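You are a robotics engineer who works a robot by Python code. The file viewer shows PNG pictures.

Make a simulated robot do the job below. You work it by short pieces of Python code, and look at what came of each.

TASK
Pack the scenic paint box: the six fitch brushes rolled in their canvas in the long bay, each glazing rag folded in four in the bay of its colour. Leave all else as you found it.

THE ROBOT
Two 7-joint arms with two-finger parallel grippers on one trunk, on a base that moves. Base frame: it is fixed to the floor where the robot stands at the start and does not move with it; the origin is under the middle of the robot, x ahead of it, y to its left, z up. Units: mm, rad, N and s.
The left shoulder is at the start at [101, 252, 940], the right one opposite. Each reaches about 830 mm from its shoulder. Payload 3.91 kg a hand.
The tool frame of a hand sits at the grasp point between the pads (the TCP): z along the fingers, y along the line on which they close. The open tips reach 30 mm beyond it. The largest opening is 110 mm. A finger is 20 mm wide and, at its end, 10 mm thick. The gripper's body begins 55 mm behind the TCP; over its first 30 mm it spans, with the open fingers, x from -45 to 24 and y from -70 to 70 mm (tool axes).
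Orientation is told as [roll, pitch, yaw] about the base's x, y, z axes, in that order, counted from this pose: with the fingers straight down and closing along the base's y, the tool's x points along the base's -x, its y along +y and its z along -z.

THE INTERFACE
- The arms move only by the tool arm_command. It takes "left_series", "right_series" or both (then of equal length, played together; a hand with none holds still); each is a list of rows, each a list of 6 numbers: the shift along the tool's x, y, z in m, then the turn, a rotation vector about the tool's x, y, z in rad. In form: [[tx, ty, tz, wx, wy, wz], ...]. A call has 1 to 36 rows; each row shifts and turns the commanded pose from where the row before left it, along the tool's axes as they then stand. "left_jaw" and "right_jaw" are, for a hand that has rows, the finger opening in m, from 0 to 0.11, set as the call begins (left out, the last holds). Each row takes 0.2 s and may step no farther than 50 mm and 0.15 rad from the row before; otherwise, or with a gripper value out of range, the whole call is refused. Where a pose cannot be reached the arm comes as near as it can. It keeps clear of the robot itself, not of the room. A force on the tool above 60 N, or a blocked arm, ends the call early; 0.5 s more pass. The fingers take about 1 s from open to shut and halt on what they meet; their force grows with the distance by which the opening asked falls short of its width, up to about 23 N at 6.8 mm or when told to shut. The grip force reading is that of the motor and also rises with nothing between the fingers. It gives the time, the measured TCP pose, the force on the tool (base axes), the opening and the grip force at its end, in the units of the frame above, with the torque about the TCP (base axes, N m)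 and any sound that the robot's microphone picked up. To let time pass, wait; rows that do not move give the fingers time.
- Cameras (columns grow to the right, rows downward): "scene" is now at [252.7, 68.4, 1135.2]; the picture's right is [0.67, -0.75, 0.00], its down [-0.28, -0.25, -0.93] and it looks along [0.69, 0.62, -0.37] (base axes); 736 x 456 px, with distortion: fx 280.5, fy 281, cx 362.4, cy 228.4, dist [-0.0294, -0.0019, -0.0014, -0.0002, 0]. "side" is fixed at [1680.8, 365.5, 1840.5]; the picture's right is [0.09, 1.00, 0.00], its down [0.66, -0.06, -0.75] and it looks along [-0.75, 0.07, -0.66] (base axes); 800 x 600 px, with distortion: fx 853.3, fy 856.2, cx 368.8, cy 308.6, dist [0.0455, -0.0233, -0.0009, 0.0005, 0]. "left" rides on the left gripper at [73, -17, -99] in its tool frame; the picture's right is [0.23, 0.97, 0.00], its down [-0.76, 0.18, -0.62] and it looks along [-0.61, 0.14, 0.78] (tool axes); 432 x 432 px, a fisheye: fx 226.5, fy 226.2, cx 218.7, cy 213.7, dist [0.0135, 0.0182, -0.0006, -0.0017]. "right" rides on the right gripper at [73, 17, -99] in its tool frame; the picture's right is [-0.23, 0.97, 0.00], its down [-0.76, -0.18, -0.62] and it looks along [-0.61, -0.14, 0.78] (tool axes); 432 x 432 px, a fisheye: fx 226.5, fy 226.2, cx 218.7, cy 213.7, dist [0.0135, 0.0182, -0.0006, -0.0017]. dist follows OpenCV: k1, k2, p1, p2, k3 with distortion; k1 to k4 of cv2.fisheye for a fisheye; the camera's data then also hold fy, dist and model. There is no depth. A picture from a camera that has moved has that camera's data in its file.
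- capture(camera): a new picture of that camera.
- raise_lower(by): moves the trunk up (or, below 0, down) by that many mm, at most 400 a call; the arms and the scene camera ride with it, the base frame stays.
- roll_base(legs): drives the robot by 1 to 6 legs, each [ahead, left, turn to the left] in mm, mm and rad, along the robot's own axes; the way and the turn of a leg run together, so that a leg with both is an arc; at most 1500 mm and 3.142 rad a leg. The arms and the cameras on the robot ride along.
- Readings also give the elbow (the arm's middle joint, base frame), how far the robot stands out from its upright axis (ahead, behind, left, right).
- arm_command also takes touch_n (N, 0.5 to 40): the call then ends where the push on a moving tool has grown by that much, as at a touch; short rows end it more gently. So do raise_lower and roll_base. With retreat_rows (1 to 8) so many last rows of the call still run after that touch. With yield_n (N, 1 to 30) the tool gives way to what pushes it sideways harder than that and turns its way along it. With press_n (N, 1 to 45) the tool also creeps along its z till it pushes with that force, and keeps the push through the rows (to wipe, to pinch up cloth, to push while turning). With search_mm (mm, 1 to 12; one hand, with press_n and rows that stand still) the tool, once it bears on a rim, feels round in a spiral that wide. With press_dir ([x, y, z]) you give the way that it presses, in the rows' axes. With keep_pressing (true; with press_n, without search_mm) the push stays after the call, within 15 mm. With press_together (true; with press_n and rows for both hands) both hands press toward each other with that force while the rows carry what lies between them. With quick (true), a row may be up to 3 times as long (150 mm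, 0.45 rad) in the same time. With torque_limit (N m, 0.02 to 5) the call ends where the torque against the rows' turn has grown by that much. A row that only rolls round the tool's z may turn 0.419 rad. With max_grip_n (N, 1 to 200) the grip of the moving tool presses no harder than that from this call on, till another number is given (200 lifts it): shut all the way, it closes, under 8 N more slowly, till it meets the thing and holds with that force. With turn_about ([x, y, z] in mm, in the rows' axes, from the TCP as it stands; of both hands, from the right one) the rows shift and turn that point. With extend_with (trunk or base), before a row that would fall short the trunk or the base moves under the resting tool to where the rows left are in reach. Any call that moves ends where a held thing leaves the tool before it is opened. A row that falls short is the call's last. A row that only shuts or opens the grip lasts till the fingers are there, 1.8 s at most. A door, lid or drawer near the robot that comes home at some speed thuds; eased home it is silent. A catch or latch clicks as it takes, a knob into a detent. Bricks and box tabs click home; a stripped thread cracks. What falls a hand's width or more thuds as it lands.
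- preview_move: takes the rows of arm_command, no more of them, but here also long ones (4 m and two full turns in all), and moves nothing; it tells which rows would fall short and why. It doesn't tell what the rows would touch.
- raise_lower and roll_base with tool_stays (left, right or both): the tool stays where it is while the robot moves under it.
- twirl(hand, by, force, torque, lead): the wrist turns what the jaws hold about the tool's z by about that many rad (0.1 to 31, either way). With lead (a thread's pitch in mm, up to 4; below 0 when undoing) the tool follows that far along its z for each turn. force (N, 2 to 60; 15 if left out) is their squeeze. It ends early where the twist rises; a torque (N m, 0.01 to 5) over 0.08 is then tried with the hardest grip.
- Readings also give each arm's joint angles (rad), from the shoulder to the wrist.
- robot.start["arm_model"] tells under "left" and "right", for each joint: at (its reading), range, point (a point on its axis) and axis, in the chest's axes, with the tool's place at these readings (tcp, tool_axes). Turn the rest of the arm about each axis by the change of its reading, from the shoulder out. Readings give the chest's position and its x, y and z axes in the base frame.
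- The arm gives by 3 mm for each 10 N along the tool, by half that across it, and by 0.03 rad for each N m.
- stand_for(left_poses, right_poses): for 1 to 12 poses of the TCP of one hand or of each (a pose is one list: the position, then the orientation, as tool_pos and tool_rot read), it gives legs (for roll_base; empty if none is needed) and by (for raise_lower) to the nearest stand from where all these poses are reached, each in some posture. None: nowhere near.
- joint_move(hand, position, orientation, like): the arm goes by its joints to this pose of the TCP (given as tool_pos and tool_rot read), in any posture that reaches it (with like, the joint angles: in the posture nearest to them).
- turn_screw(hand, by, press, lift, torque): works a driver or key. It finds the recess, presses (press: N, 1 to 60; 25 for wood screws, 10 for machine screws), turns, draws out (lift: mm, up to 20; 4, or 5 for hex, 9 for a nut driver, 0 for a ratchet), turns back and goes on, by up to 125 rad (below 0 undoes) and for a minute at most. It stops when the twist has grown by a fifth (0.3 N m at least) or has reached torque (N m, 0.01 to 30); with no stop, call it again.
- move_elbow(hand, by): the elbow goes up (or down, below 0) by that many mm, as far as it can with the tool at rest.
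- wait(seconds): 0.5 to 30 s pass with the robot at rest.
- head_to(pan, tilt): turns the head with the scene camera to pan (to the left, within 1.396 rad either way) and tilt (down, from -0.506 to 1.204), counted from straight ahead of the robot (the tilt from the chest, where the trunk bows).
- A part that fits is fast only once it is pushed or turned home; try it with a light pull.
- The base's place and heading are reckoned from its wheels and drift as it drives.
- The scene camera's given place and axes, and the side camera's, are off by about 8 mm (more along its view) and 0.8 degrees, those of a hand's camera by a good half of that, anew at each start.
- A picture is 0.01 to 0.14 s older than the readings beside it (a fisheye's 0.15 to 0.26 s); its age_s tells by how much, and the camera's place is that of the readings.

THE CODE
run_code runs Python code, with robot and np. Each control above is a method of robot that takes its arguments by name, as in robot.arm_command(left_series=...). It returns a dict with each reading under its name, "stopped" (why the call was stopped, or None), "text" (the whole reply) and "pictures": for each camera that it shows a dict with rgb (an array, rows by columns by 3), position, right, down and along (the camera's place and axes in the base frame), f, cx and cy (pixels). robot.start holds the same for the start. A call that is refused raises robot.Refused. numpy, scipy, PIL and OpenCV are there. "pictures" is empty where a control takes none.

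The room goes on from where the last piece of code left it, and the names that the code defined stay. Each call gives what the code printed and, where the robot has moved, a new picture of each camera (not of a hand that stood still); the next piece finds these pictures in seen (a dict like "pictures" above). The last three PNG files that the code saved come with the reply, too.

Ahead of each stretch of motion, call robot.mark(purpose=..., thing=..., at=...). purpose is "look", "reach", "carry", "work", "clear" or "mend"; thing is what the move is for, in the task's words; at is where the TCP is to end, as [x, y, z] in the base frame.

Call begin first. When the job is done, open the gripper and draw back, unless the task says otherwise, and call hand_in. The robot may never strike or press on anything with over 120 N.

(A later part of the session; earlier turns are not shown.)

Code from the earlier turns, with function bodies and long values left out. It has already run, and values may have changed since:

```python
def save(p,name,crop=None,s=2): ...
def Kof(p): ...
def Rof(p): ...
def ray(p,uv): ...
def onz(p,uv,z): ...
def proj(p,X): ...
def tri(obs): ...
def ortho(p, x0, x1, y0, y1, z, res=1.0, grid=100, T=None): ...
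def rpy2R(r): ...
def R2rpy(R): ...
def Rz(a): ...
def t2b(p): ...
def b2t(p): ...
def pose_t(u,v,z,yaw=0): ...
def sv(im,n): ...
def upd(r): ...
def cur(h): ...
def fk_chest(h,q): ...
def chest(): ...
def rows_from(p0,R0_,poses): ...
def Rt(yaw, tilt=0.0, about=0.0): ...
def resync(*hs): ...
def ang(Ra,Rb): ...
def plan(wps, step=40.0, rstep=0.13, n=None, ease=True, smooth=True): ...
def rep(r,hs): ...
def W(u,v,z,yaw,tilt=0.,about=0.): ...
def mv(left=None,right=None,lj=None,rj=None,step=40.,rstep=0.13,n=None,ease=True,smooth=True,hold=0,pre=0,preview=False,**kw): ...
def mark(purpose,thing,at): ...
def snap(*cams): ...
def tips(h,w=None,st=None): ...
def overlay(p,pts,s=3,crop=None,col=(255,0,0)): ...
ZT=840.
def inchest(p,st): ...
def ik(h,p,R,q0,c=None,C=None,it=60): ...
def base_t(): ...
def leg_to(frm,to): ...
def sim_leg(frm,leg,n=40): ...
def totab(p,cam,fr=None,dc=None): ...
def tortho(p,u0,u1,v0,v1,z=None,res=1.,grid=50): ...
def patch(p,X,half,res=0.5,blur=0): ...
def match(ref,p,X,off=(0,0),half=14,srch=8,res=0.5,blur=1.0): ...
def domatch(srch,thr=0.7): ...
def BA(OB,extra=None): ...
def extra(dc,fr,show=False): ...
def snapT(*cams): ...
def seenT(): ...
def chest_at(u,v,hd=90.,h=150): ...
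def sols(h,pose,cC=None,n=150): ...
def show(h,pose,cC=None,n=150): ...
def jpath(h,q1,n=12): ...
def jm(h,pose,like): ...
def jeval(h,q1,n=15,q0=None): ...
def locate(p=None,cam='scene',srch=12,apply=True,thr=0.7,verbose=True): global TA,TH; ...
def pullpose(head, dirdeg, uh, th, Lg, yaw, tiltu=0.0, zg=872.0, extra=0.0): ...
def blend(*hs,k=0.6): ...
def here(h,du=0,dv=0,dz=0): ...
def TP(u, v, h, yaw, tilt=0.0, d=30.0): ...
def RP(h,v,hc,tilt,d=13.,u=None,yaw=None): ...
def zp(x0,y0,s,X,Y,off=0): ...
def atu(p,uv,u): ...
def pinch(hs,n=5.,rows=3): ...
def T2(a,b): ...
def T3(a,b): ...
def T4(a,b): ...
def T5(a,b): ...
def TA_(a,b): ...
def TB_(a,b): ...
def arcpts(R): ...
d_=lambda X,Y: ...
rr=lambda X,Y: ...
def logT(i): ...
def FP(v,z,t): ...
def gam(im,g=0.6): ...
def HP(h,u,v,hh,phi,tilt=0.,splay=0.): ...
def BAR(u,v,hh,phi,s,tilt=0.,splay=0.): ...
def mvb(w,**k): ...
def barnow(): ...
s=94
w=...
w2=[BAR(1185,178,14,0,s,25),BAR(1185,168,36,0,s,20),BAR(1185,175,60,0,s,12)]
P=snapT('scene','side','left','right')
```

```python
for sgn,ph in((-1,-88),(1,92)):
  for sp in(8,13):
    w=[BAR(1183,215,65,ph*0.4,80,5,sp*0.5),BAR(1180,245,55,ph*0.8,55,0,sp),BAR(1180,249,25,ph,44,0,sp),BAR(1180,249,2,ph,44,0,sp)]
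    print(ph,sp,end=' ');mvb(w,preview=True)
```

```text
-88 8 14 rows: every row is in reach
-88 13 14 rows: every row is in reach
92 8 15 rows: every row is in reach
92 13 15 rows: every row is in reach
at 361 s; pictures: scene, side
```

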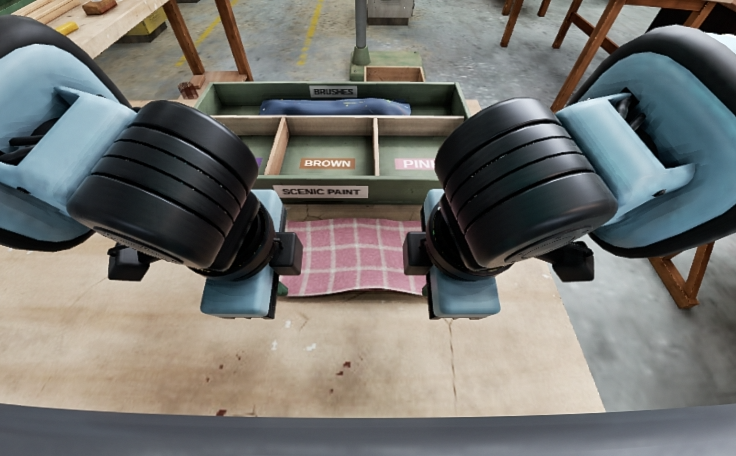

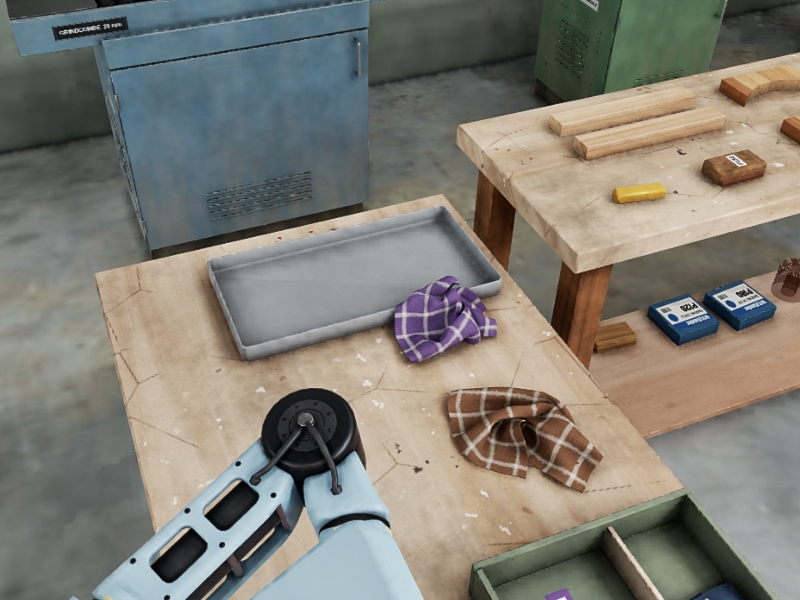

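```python
blend('left','right',k=0.8)
ph=-88;sp=10
w=[BAR(1183,215,68,ph*0.4,82,5,sp*0.5),BAR(1180,245,60,ph*0.8,58,0,sp),BAR(1180,249,30,ph,45,0,sp)]
mark('reach','pink rag',[1182,199,873])
r=mvb(w,lj=50,rj=50)
P=snapT('scene','side','left','right')
sv(np.vstack([tortho(P['left'],1020,1340,230,350,845,0.3,20),tortho(P['right'],1020,1340,150,270,845,0.3,20)]),'a.png')
```

```text
t=363.8 stopped=None
 left T[1178.9  298.3  899.7] err [ 0.6 -0.8  0.2] 0.007 F[-0.3  1.1 -0.7] w=50.3 g=0.1 q=[ 2.14  0.2  -1.62  1.48  1.78 -1.58 -1.83] elb=[ 894.1  216.6 1096.9]
 right T[1182.3  199.7  896.5] err [ 0.5  0.9 -3. ] 0.005 F[0.1 0.9 1.1] w=50.6 g=0.1 q=[ 2.16  0.24 -1.63  2.07  1.43 -1.55  1.8 ] elb=[1486.1  216.7 1100.5]
  > left joints allow a turn about the tool's z of: [1.047, -5.236]
  > right joints allow a turn about the tool's z of: [1.222, -4.712]
at 364 s; pictures: scene, right, left, side, a.png
```

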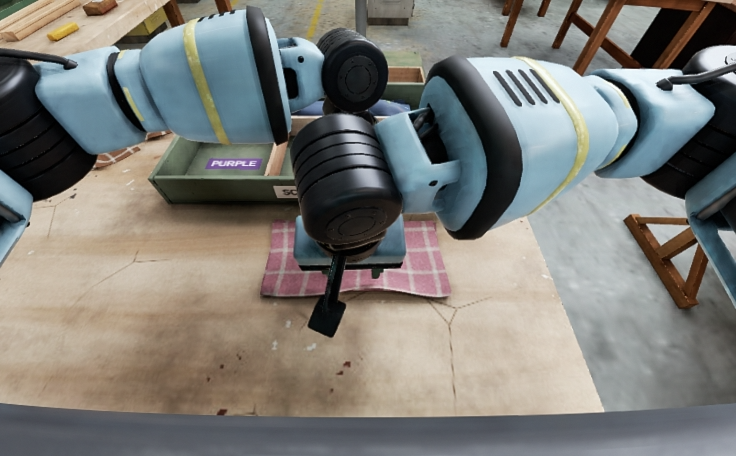

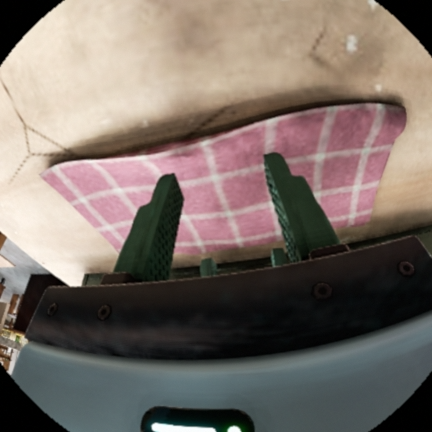

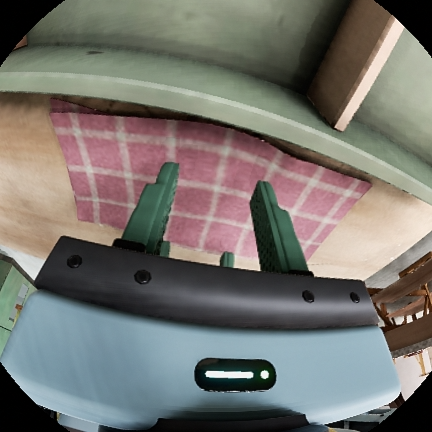

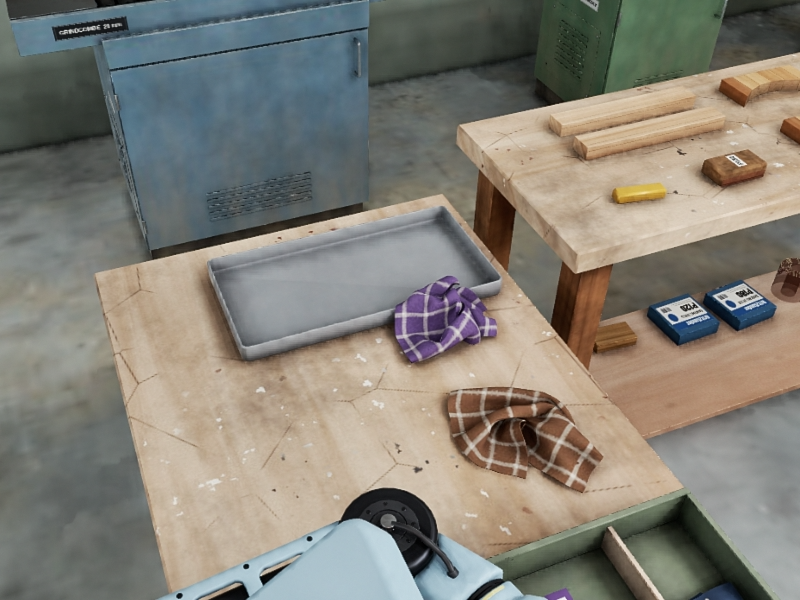

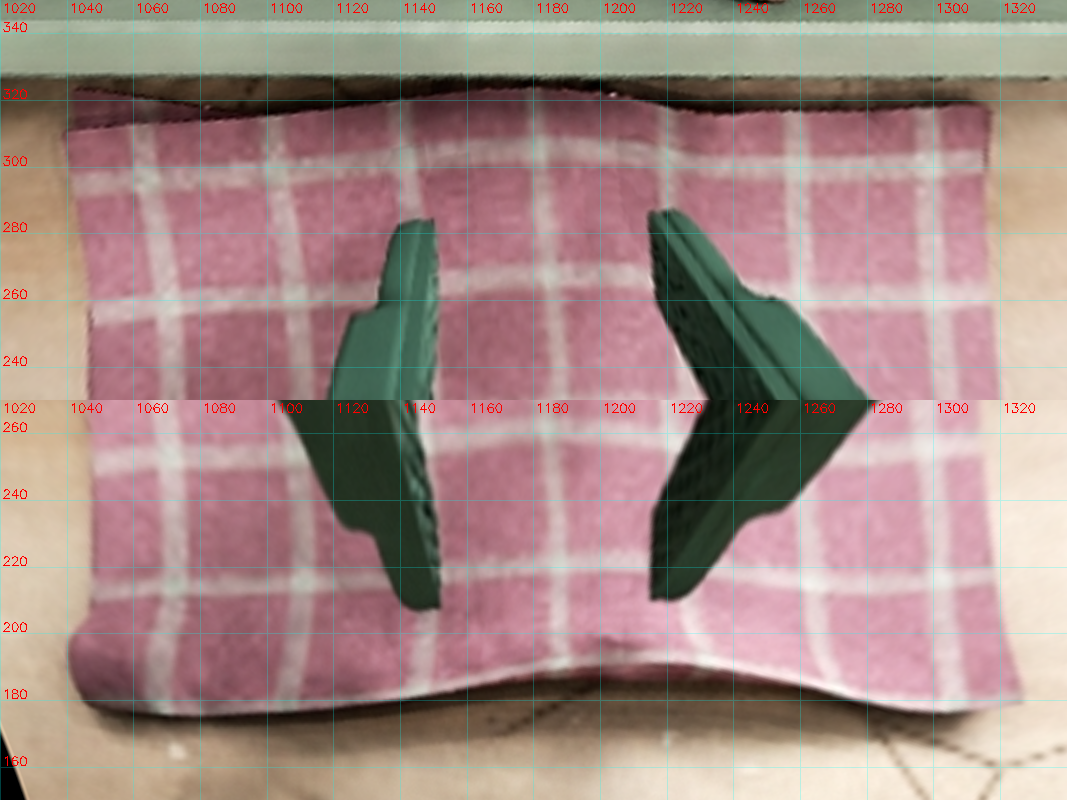

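```python
blend('left','right',k=0.8)
r=mvb([BAR(1181,253,6,ph,45,0,sp)],step=9)
mark('work','pink rag, second fold',[1182,203,872])
r=pinch(['left','right'],5)
P=snapT('scene','side','left','right')
sv(overlay(P['scene'],None,4,(240,190,480,350)),'a.png')
```

```text
t=365.1 stopped=None
 left T[1178.8  303.1  874.4] err [-0.5 -0.1 -1.1] 0.008 F[-0.4  0.2  0. ] w=50.3 g=0.0 q=[ 2.1   0.19 -1.64  1.46  1.74 -1.55 -1.85] elb=[ 894.5  217.1 1083.7]
 right T[1183.   204.1  876.7] err [0.2 1.3 1.2] 0.008 F[0.  0.4 0.3] w=50.6 g=0.0 q=[ 2.12  0.25 -1.66  2.06  1.37 -1.52  1.8 ] elb=[1488.4  215.4 1091.6]
  > left joints allow a turn about the tool's z of: [1.047, -5.236]
  > right joints allow a turn about the tool's z of: [1.222, -4.712]
t=366.0 stopped=None
 left T[1178.5  304.2  873.5] err [-0.7  1.  -2. ] 0.008 F[-0.4 -0.1  3.8] w=50.3 g=0.0 q=[ 2.1   0.19 -1.64  1.46  1.73 -1.55 -1.85] elb=[ 891.7  214.  1082.8]
 right T[1181.2  203.5  873.1] err [-1.5  0.7 -2.4] 0.008 F[0.  0.  2.6] w=50.6 g=0.0 q=[ 2.11  0.25 -1.66  2.06  1.36 -1.52  1.8 ] elb=[1486.9  213.9 1088.9]
  > left joints allow a turn about the tool's z of: [1.047, -5.236]
  > right joints allow a turn about the tool's z of: [1.396, -4.712]
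  resync left
  resync right
t=371.8 stopped=None
 left T[1178.9  302.2  874.3] err [ 0.4 -2.   0.8] 0.003 F[-0.3 -0.   3.2] w=3.4 g=9.5 q=[ 2.09  0.2  -1.64  1.47  1.73 -1.55 -1.84] elb=[ 894.1  211.3 1082.8]
 right T[1181.5  203.5  872.9] err [ 0.2  0.  -0.2] 0.012 F[ 1.5 -0.3  6.7] w=4.0 g=4.6 q=[ 2.11  0.25 -1.67  2.06  1.35 -1.53  1.8 ] elb=[1484.7  214.7 1085.6]
  > left joints allow a turn about the tool's z of: [1.047, -5.236]
  > right joints allow a turn about the tool's z of: [1.396, -4.712]
  resync left
  resync right
at 372 s; pictures: scene, right, left, side, a.png
```

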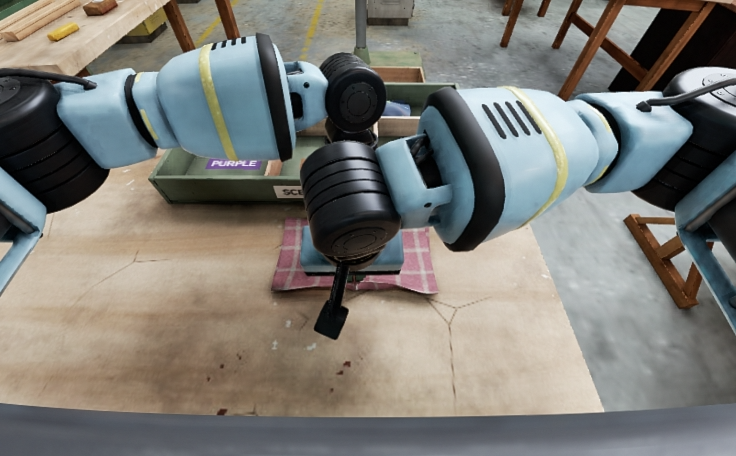

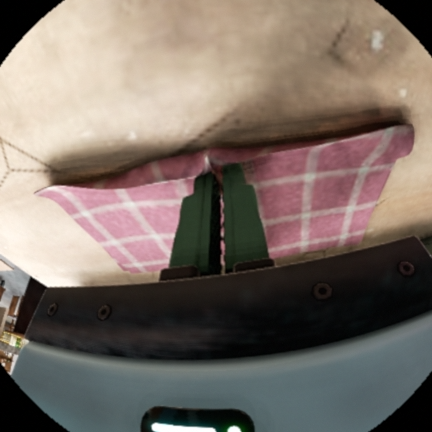

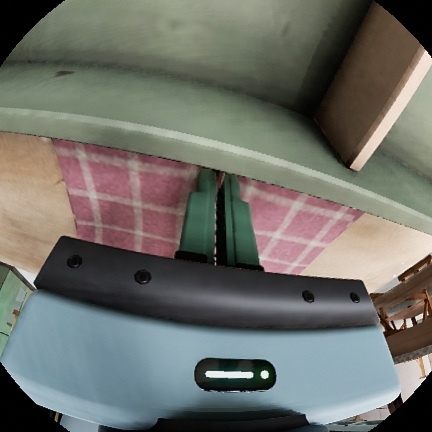

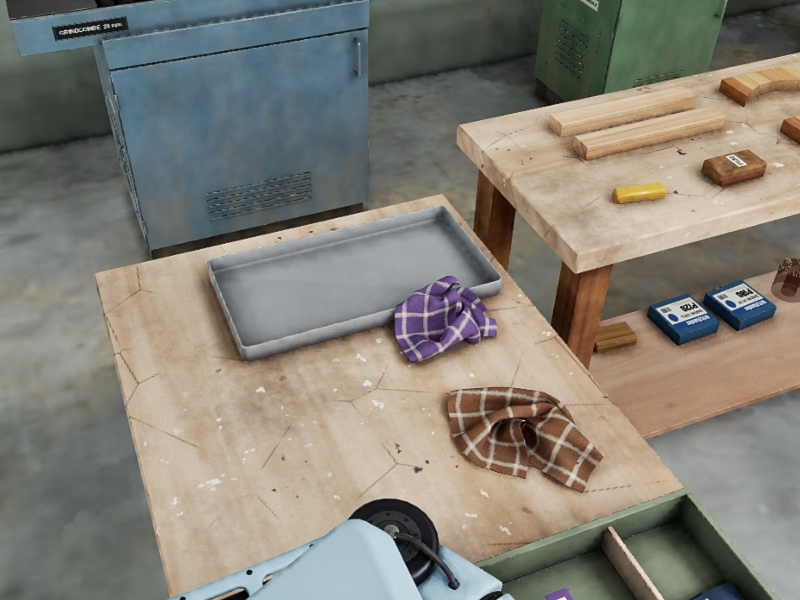

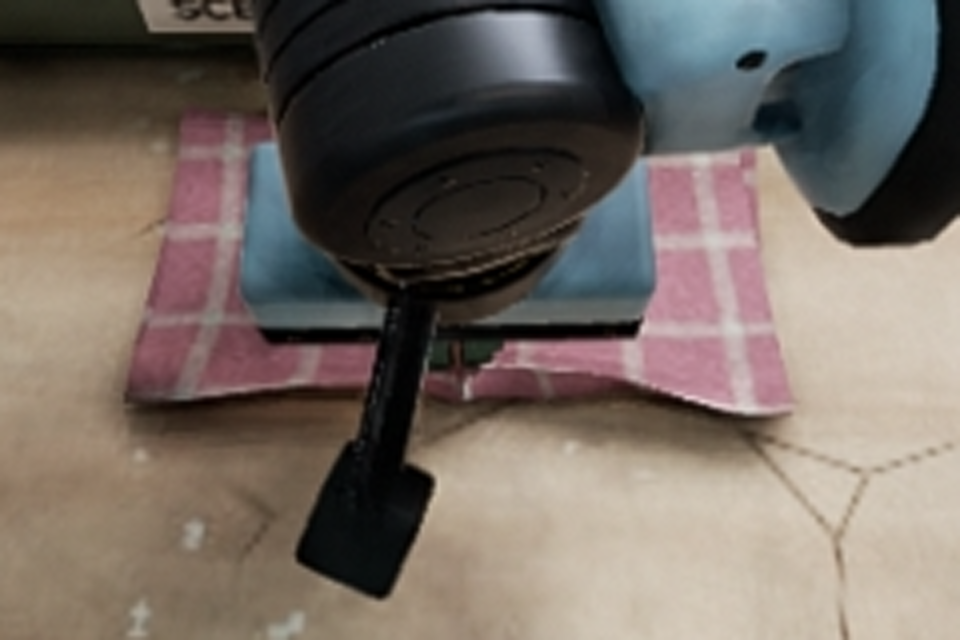

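```python
b=barnow();print(b)
s2=b[4]-0.5
w=[BAR(b[0],b[1],60,b[3],s2,0,sp),BAR(1183,258,125,-78,s2,0,sp),BAR(1200,280,160,-35,s2,3,sp),BAR(1230,310,190,0,s2,8,sp)]
mvb(w,preview=True,step=30)
mark('carry','pink rag to the pink bay',[1350,400,885])
r=mvb(w,step=30)
P=snapT('scene','side','left','right')
sv(overlay(P['scene'],None,4,(270,70,510,250)),'a.png')
```

```text
(np.float64(1180.1681366882617), np.float64(253.1451965086565), np.float64(4.06218905266212), np.float64(-88.55486566808075), np.float64(44.10984486043854))
16 rows: every row is in reach
t=375.5 stopped=None
 left T[1180.7  309.2 1056.7] err [-0.5  3.3 -2.6] 0.004 F[-0.3 -1.3  0.3] w=2.7 g=8.5 q=[ 2.47  0.31 -1.57  1.65  1.83 -1.46 -0.24] elb=[ 855.8  184.9 1204.6]
 right T[1278.5  309.  1057.4] err [-0.3  3.1 -1.9] 0.009 F[-0.2 -0.6 -0.8] w=2.5 g=23.0 q=[ 2.23  0.55 -1.26  1.81  1.69 -1.7  -0.29] elb=[1581.8  181.6 1136.5]
  > left joints allow a turn about the tool's z of: [2.793, -3.491]
  > right joints allow a turn about the tool's z of: [3.316, -2.618]
at 376 s; pictures: scene, right, left, side, a.png
```

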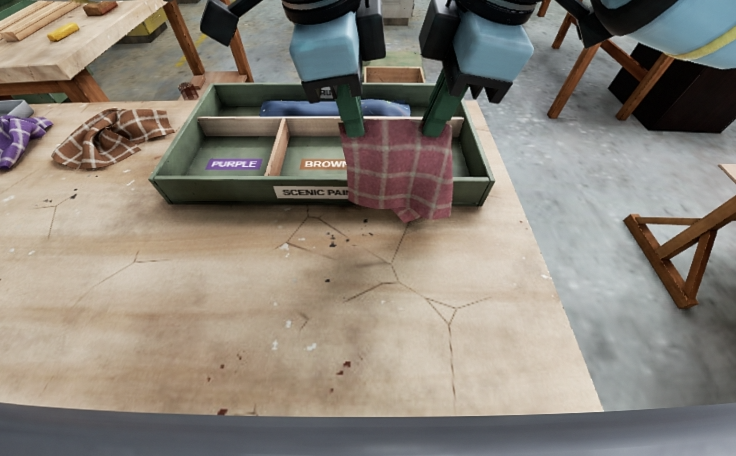

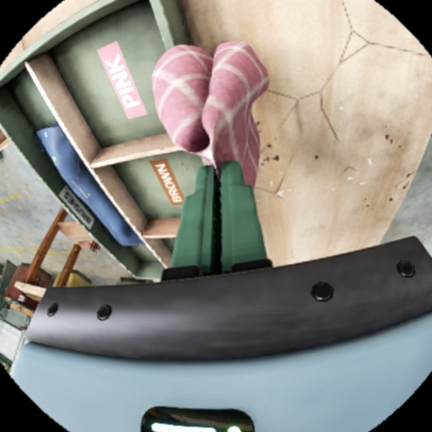

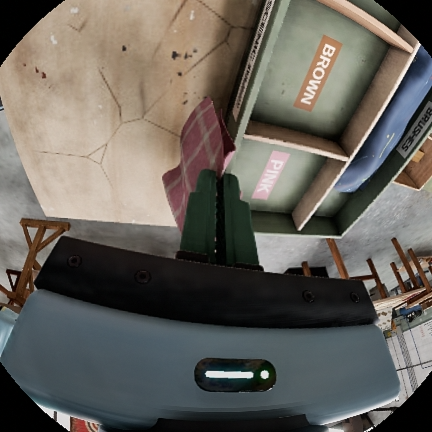

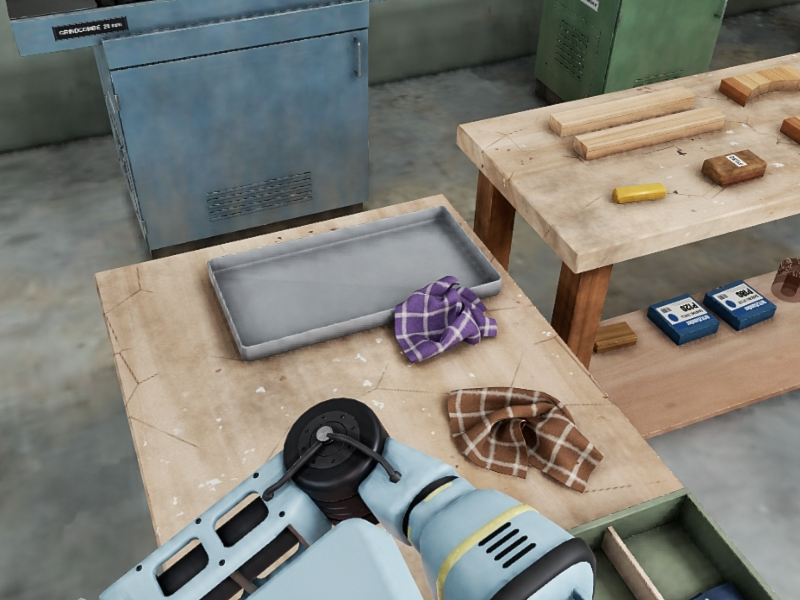

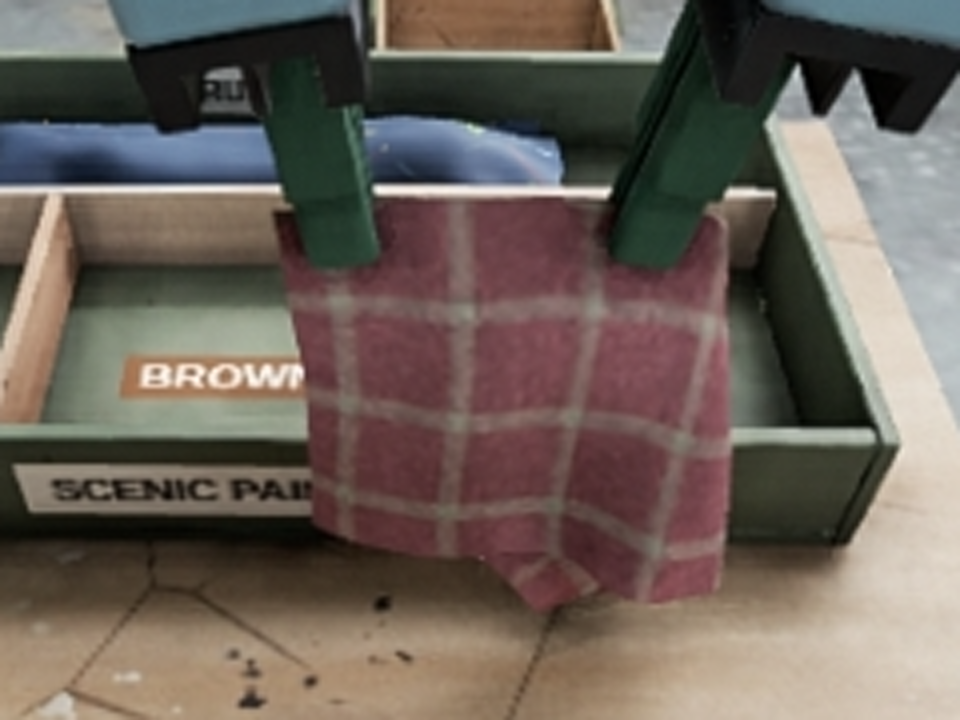

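```python
sv(np.hstack([gam(overlay(P['left'],None,5,(140,80,270,250)),.8),gam(overlay(P['right'],None,5,(140,30,290,200)),.9)]),'a.png')
print(P['scene']['position'])
for px in[(540,612),(720,590),(315,520),(480,555)]:
    print([onz(P['scene'],zp(270,70,4,*px),z) for z in(880,900,920)])
```

```text
[1196.1   22.3 1229.5]
[array([1260. ,  285.7,  880. ]), array([1256.4,  270.6,  900. ]), array([1252.7,  255.6,  920. ])]
[array([1332.4,  297. ,  880. ]), array([1324.6,  281.3,  900. ]), array([1316.8,  265.6,  920. ])]
[array([1170.6,  332.8,  880. ]), array([1172.1,  315.1,  900. ]), array([1173.5,  297.3,  920. ])]
[array([1238.1,  314.4,  880. ]), array([1235.7,  297.7,  900. ]), array([1233.3,  281. ,  920. ])]
at 376 s; pictures: a.png
```

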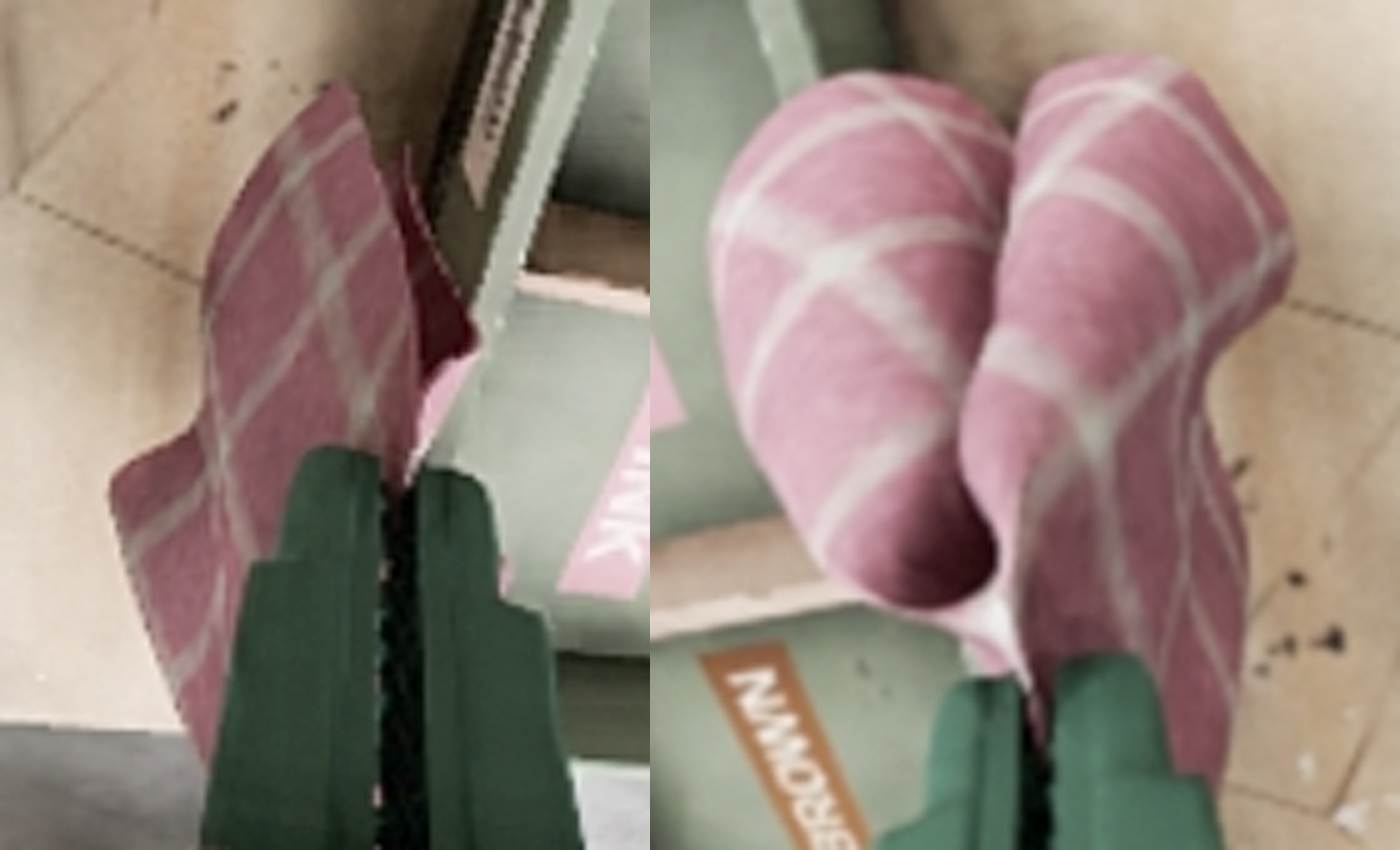

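```python
blend('left','right',k=0.6)
Lw=[HP('left',1180,285,200,0,10,10),HP('left',1178,245,255,0,20,10),HP('left',1180,215,305,0,28,10)]
Rw=[HP('right',1290,285,215,0,10,10),HP('right',1350,250,210,0,10,10),HP('right',1400,215,170,0,8,15)]
mv(left=Lw,right=Rw,preview=True,step=30)
mark('mend','pink rag, opened out again',[1175,200,1170])
r=mv(left=Lw,right=Rw,rj=40,step=28,pre=2)
P=snapT('scene','side','left','right')
sv(overlay(P['scene'],None,3,(200,0,520,330)),'a.png')
```

```text
8 rows: left hand would fall short: row 5, 6, 7, 8 (row 5: the arm would meet the robot's body; short by 5.0 mm and 0.017 rad; the last pose is in reach with the trunk moved by 50.0 mm; with extend_with the robot looks for a place from which the rows are in reach)
t=378.9 stopped=None
 left T[1172.9  234.7 1120.2] err [ -1.9  33.5 -50.9] 0.144 F[ 0.2  0.3 -0.9] w=2.7 g=7.9 q=[ 2.67  0.38 -1.49  1.94  1.82 -1.47 -0.01] elb=[ 831.   151.2 1259.3]
 right T[1363.   241.1 1077.5] err [-44.8  30.2  38.8] 0.082 F[ 0.2 -0.2  0.4] w=40.3 g=0.1 q=[ 2.26  0.85 -1.17  2.1   1.82 -1.73 -0.26] elb=[1664.7  125.4 1136.2]
  > left hand out of reach, approached as far as the arm can: row 7 (row 7: the arm would meet the robot's body; short by 6.0 mm and 0.017 rad)
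  > left joints allow a turn about the tool's z of: [2.967, 0.0]
  > right joints allow a turn about the tool's z of: [3.316, -2.793]
  resync left
  resync right
at 379 s; pictures: scene, right, left, side, a.png
```

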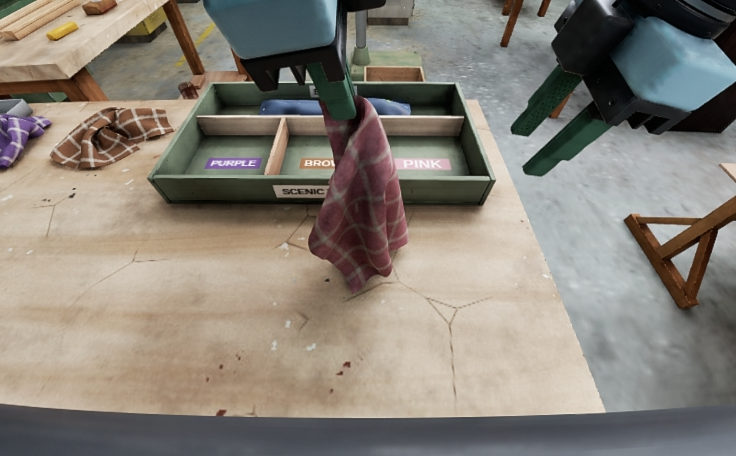

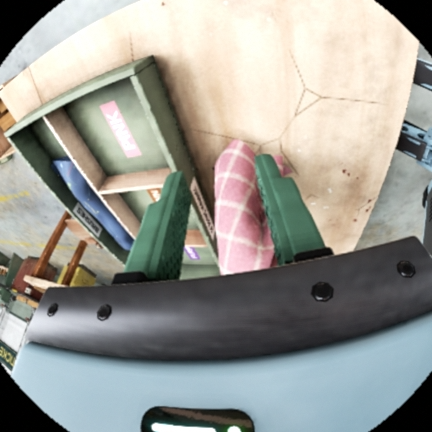

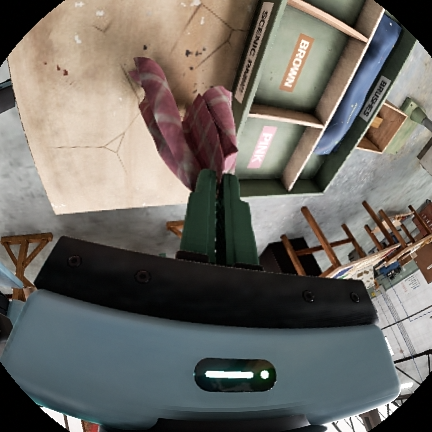

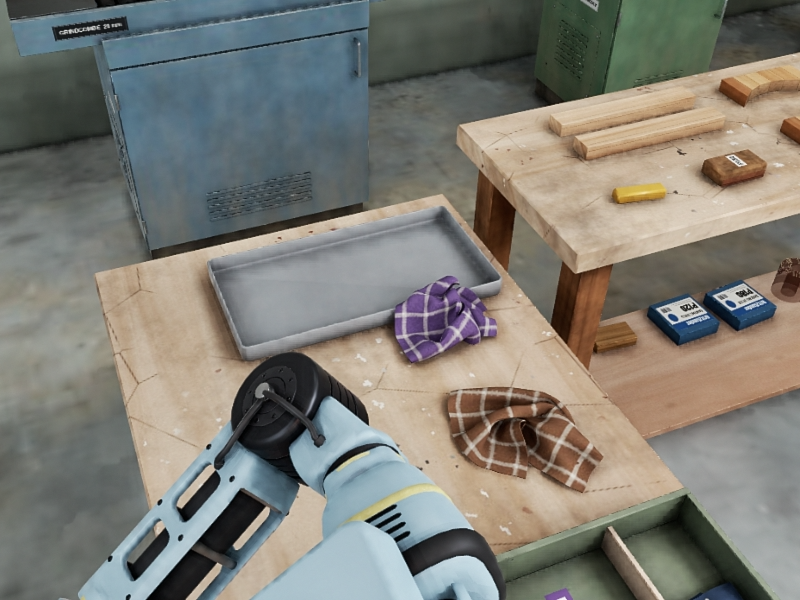

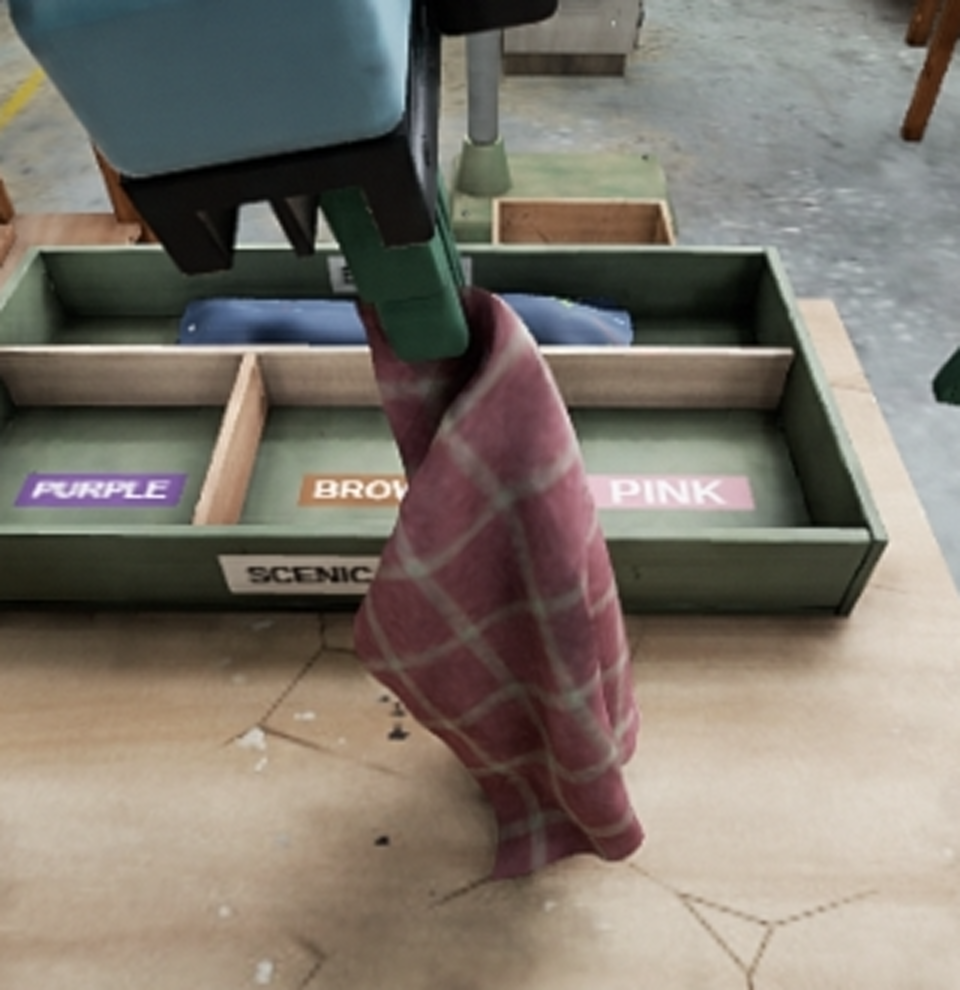

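```python
def okmv(left=None,right=None,**k):
    kk={a:k[a] for a in('step','rstep','n','ease') if a in k}
    r=mv(left=left,right=right,preview=True,**kk)
    if 'every row is in reach' not in r['text']: print('NOT RUN');return None
    return mv(left=left,right=right,**k)
def okb(w,**k): return okmv([a for a,b in w],[b for a,b in w],**k)
Lw=[HP('left',1130,240,215,0,12,12),HP('left',1040,225,135,0,5,16),HP('left',940,210,50,0,0,22),HP('left',890,205,22,0,0,25)]
Rw=[HP('right',1350,235,190,0,8,12),HP('right',1330,225,170,0,5,10),HP('right',1310,220,150,0,2,8),HP('right',1300,215,140,0,0,5)]
mark('mend','pink rag, opened out again',[877,205,889])
r=okmv(Lw,Rw,step=30)
P=snapT('scene','side','left','right')
sv(tortho(P['scene'],830,1280,50,360,848,0.4,50),'a.png')
```

```text
14 rows: every row is in reach
t=382.8 stopped=None
 left T[877.8 207.6 892.5] err [0.5 2.6 3.3] 0.002 F[ 1.   0.4 -0.6] w=2.7 g=7.8 q=[ 2.09  1.41 -1.62  2.17  1.87 -1.23 -0.89] elb=[ 606.2  -38.9 1084.4]
 right T[1301.   215.5 1006.6] err [-1.7  0.5 -3.3] 0.007 F[ 0.2  0.4 -0.3] w=40.3 g=0.0 q=[ 2.19  0.64 -1.29  2.11  1.81 -1.74 -0.06] elb=[1607.9  171.4 1115.6]
  > left joints allow a turn about the tool's z of: [2.094, -3.84]
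  > right joints allow a turn about the tool's z of: [3.142, -2.967]
at 383 s; pictures: scene, right, left, side, a.png
```

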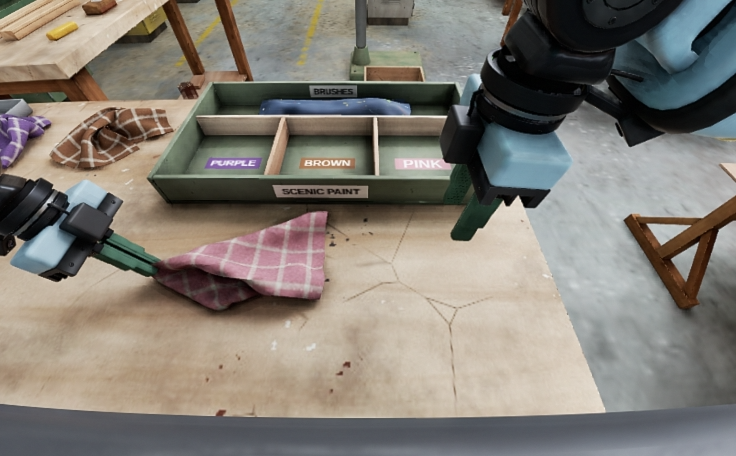

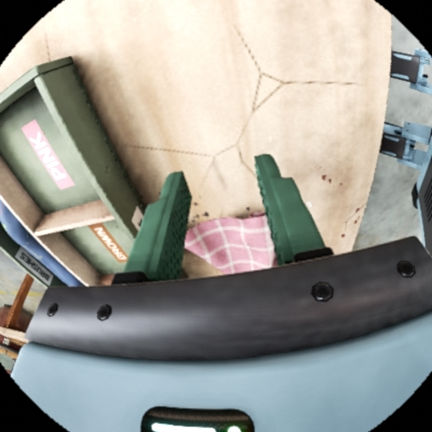

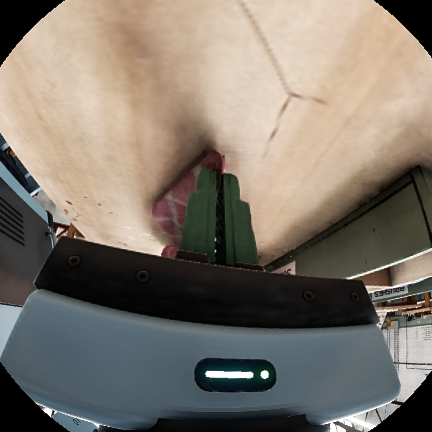

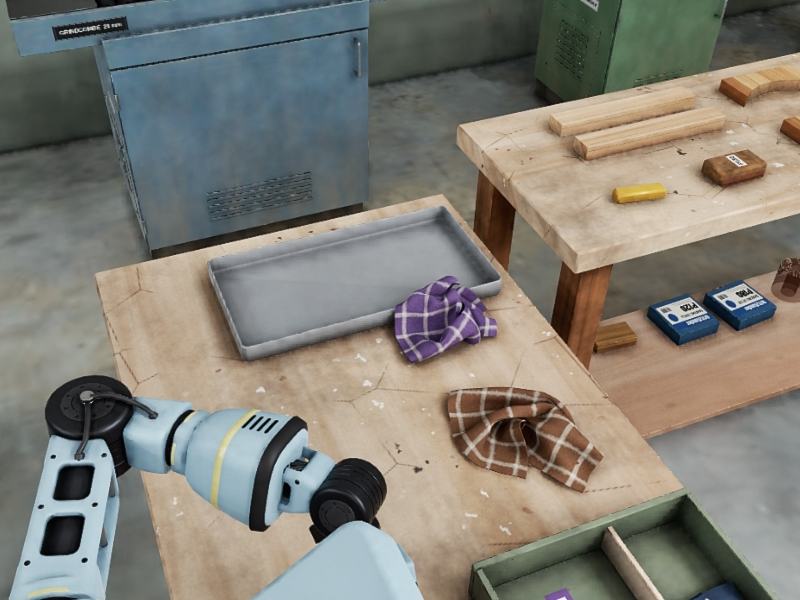

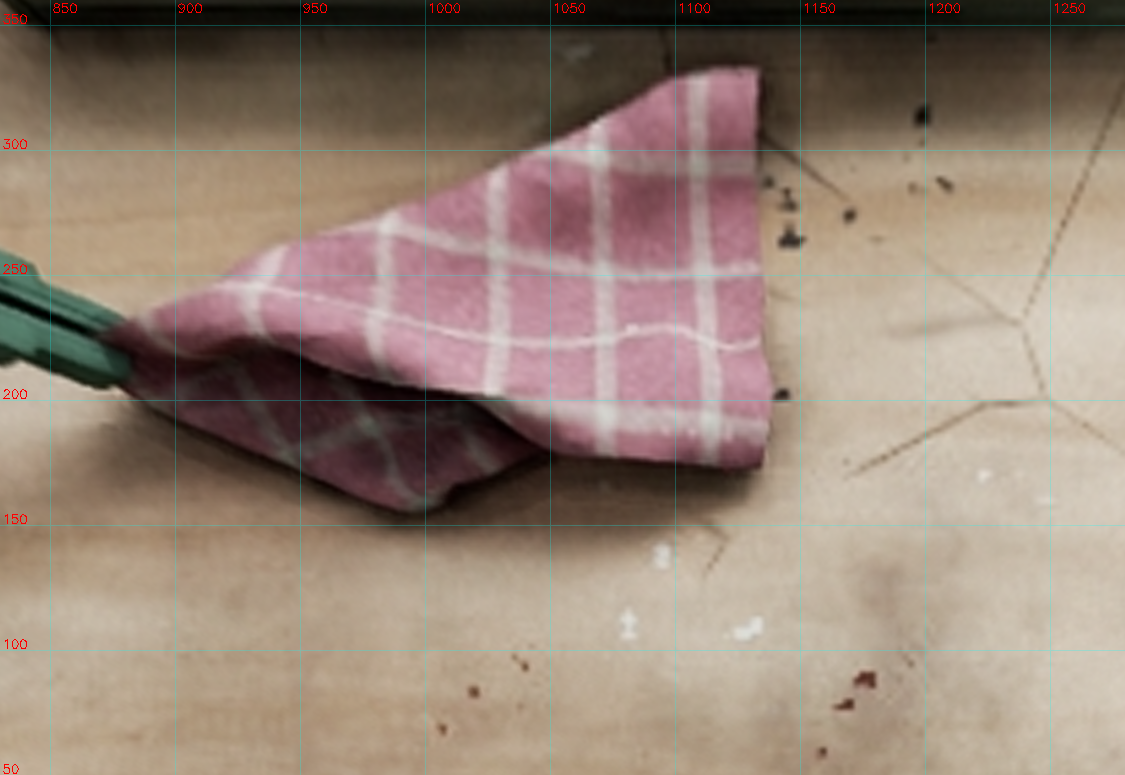

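```python
sv(gam(overlay(P['scene'],None,7,(140,200,340,320)),.7),'a.png')
sv(np.hstack([gam(overlay(P['left'],None,6,(140,135,250,275)),.6),gam(overlay(P['right'],None,6,(170,170,290,310)),1)]),'b.png')
```

```text
at 383 s; pictures: a.png, b.png
```

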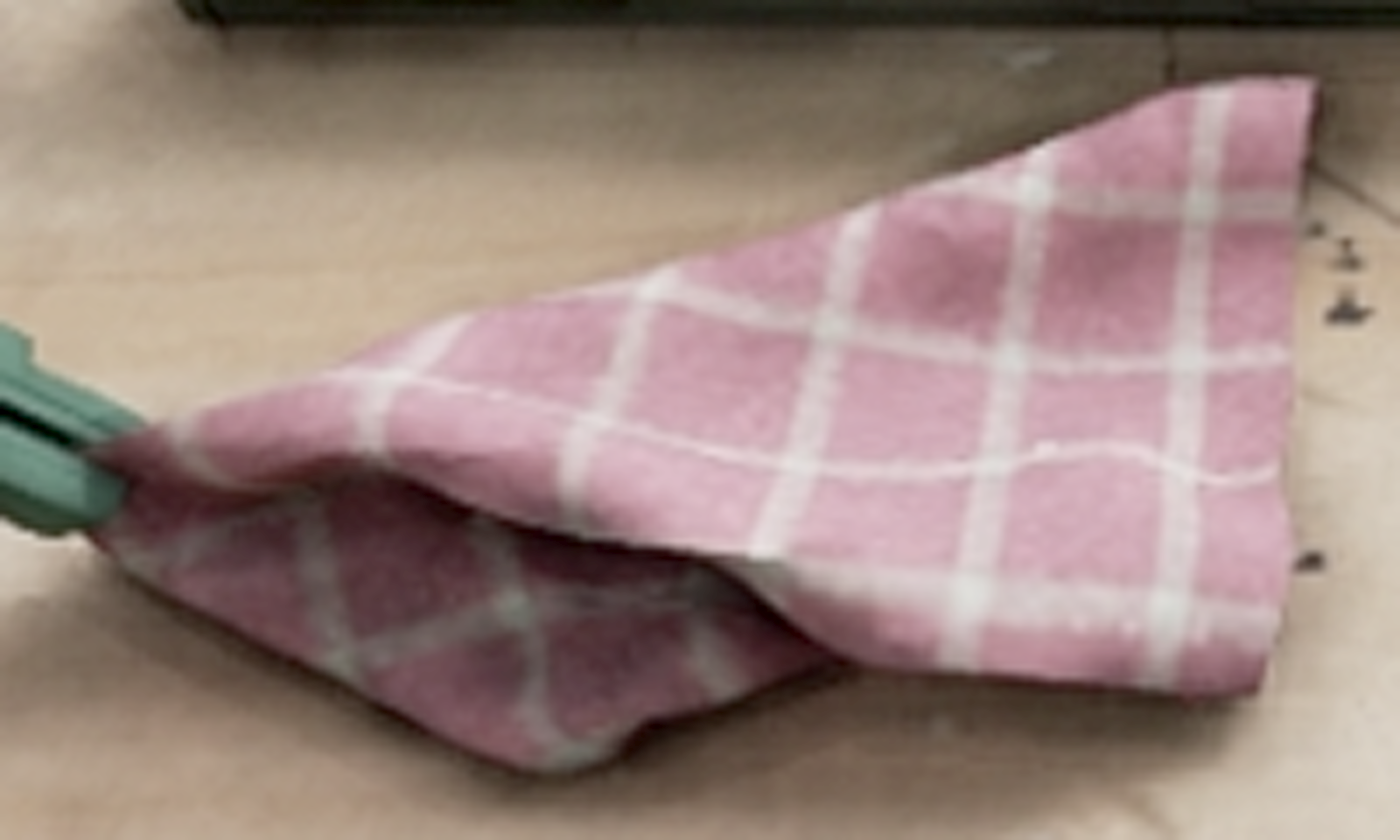

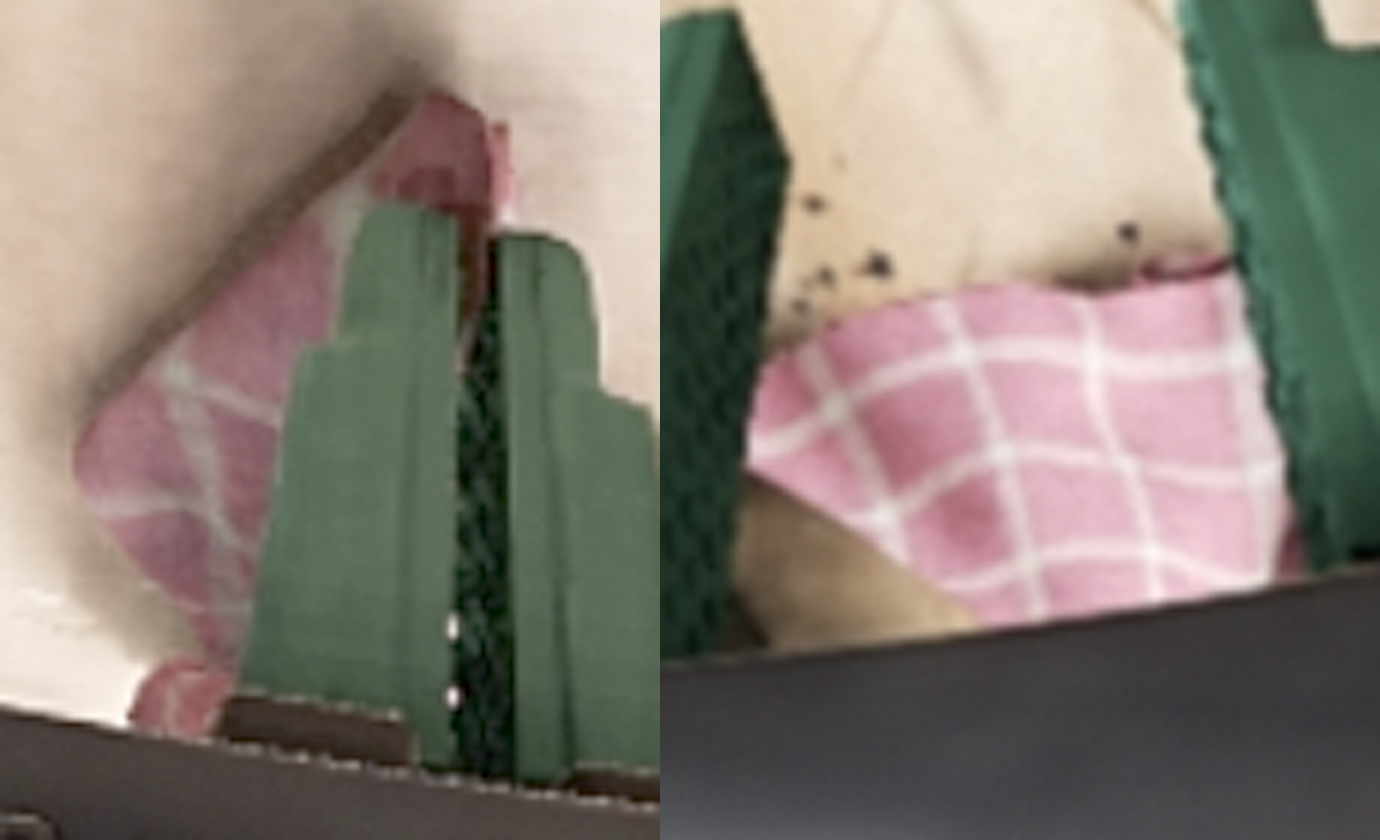

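```python
mark('reach','pink rag',[1105,205,940])
r=okmv(None,[HP('right',1180,225,100,0,0,2),HP('right',1108,225,72,0,0,0)],rj=46)
P2=snapT('scene','right')
sv(overlay(P2['right'],None,3,(20,30,400,300)),'a.png')
```

```text
7 rows: every row is in reach
t=384.6 stopped=None
 right T[1106.1  226.1  938.4] err [-1.9  1.1 -3.6] 0.008 F[ 0.4  0.6 -0.6] w=46.2 g=0.1 q=[ 2.16  0.03 -1.49  1.66  1.63 -1.65  0.07] elb=[1412.2  217.8 1104.7]
  > right joints allow a turn about the tool's z of: [2.967, -2.967]
at 385 s; pictures: scene, right, side, a.png
```

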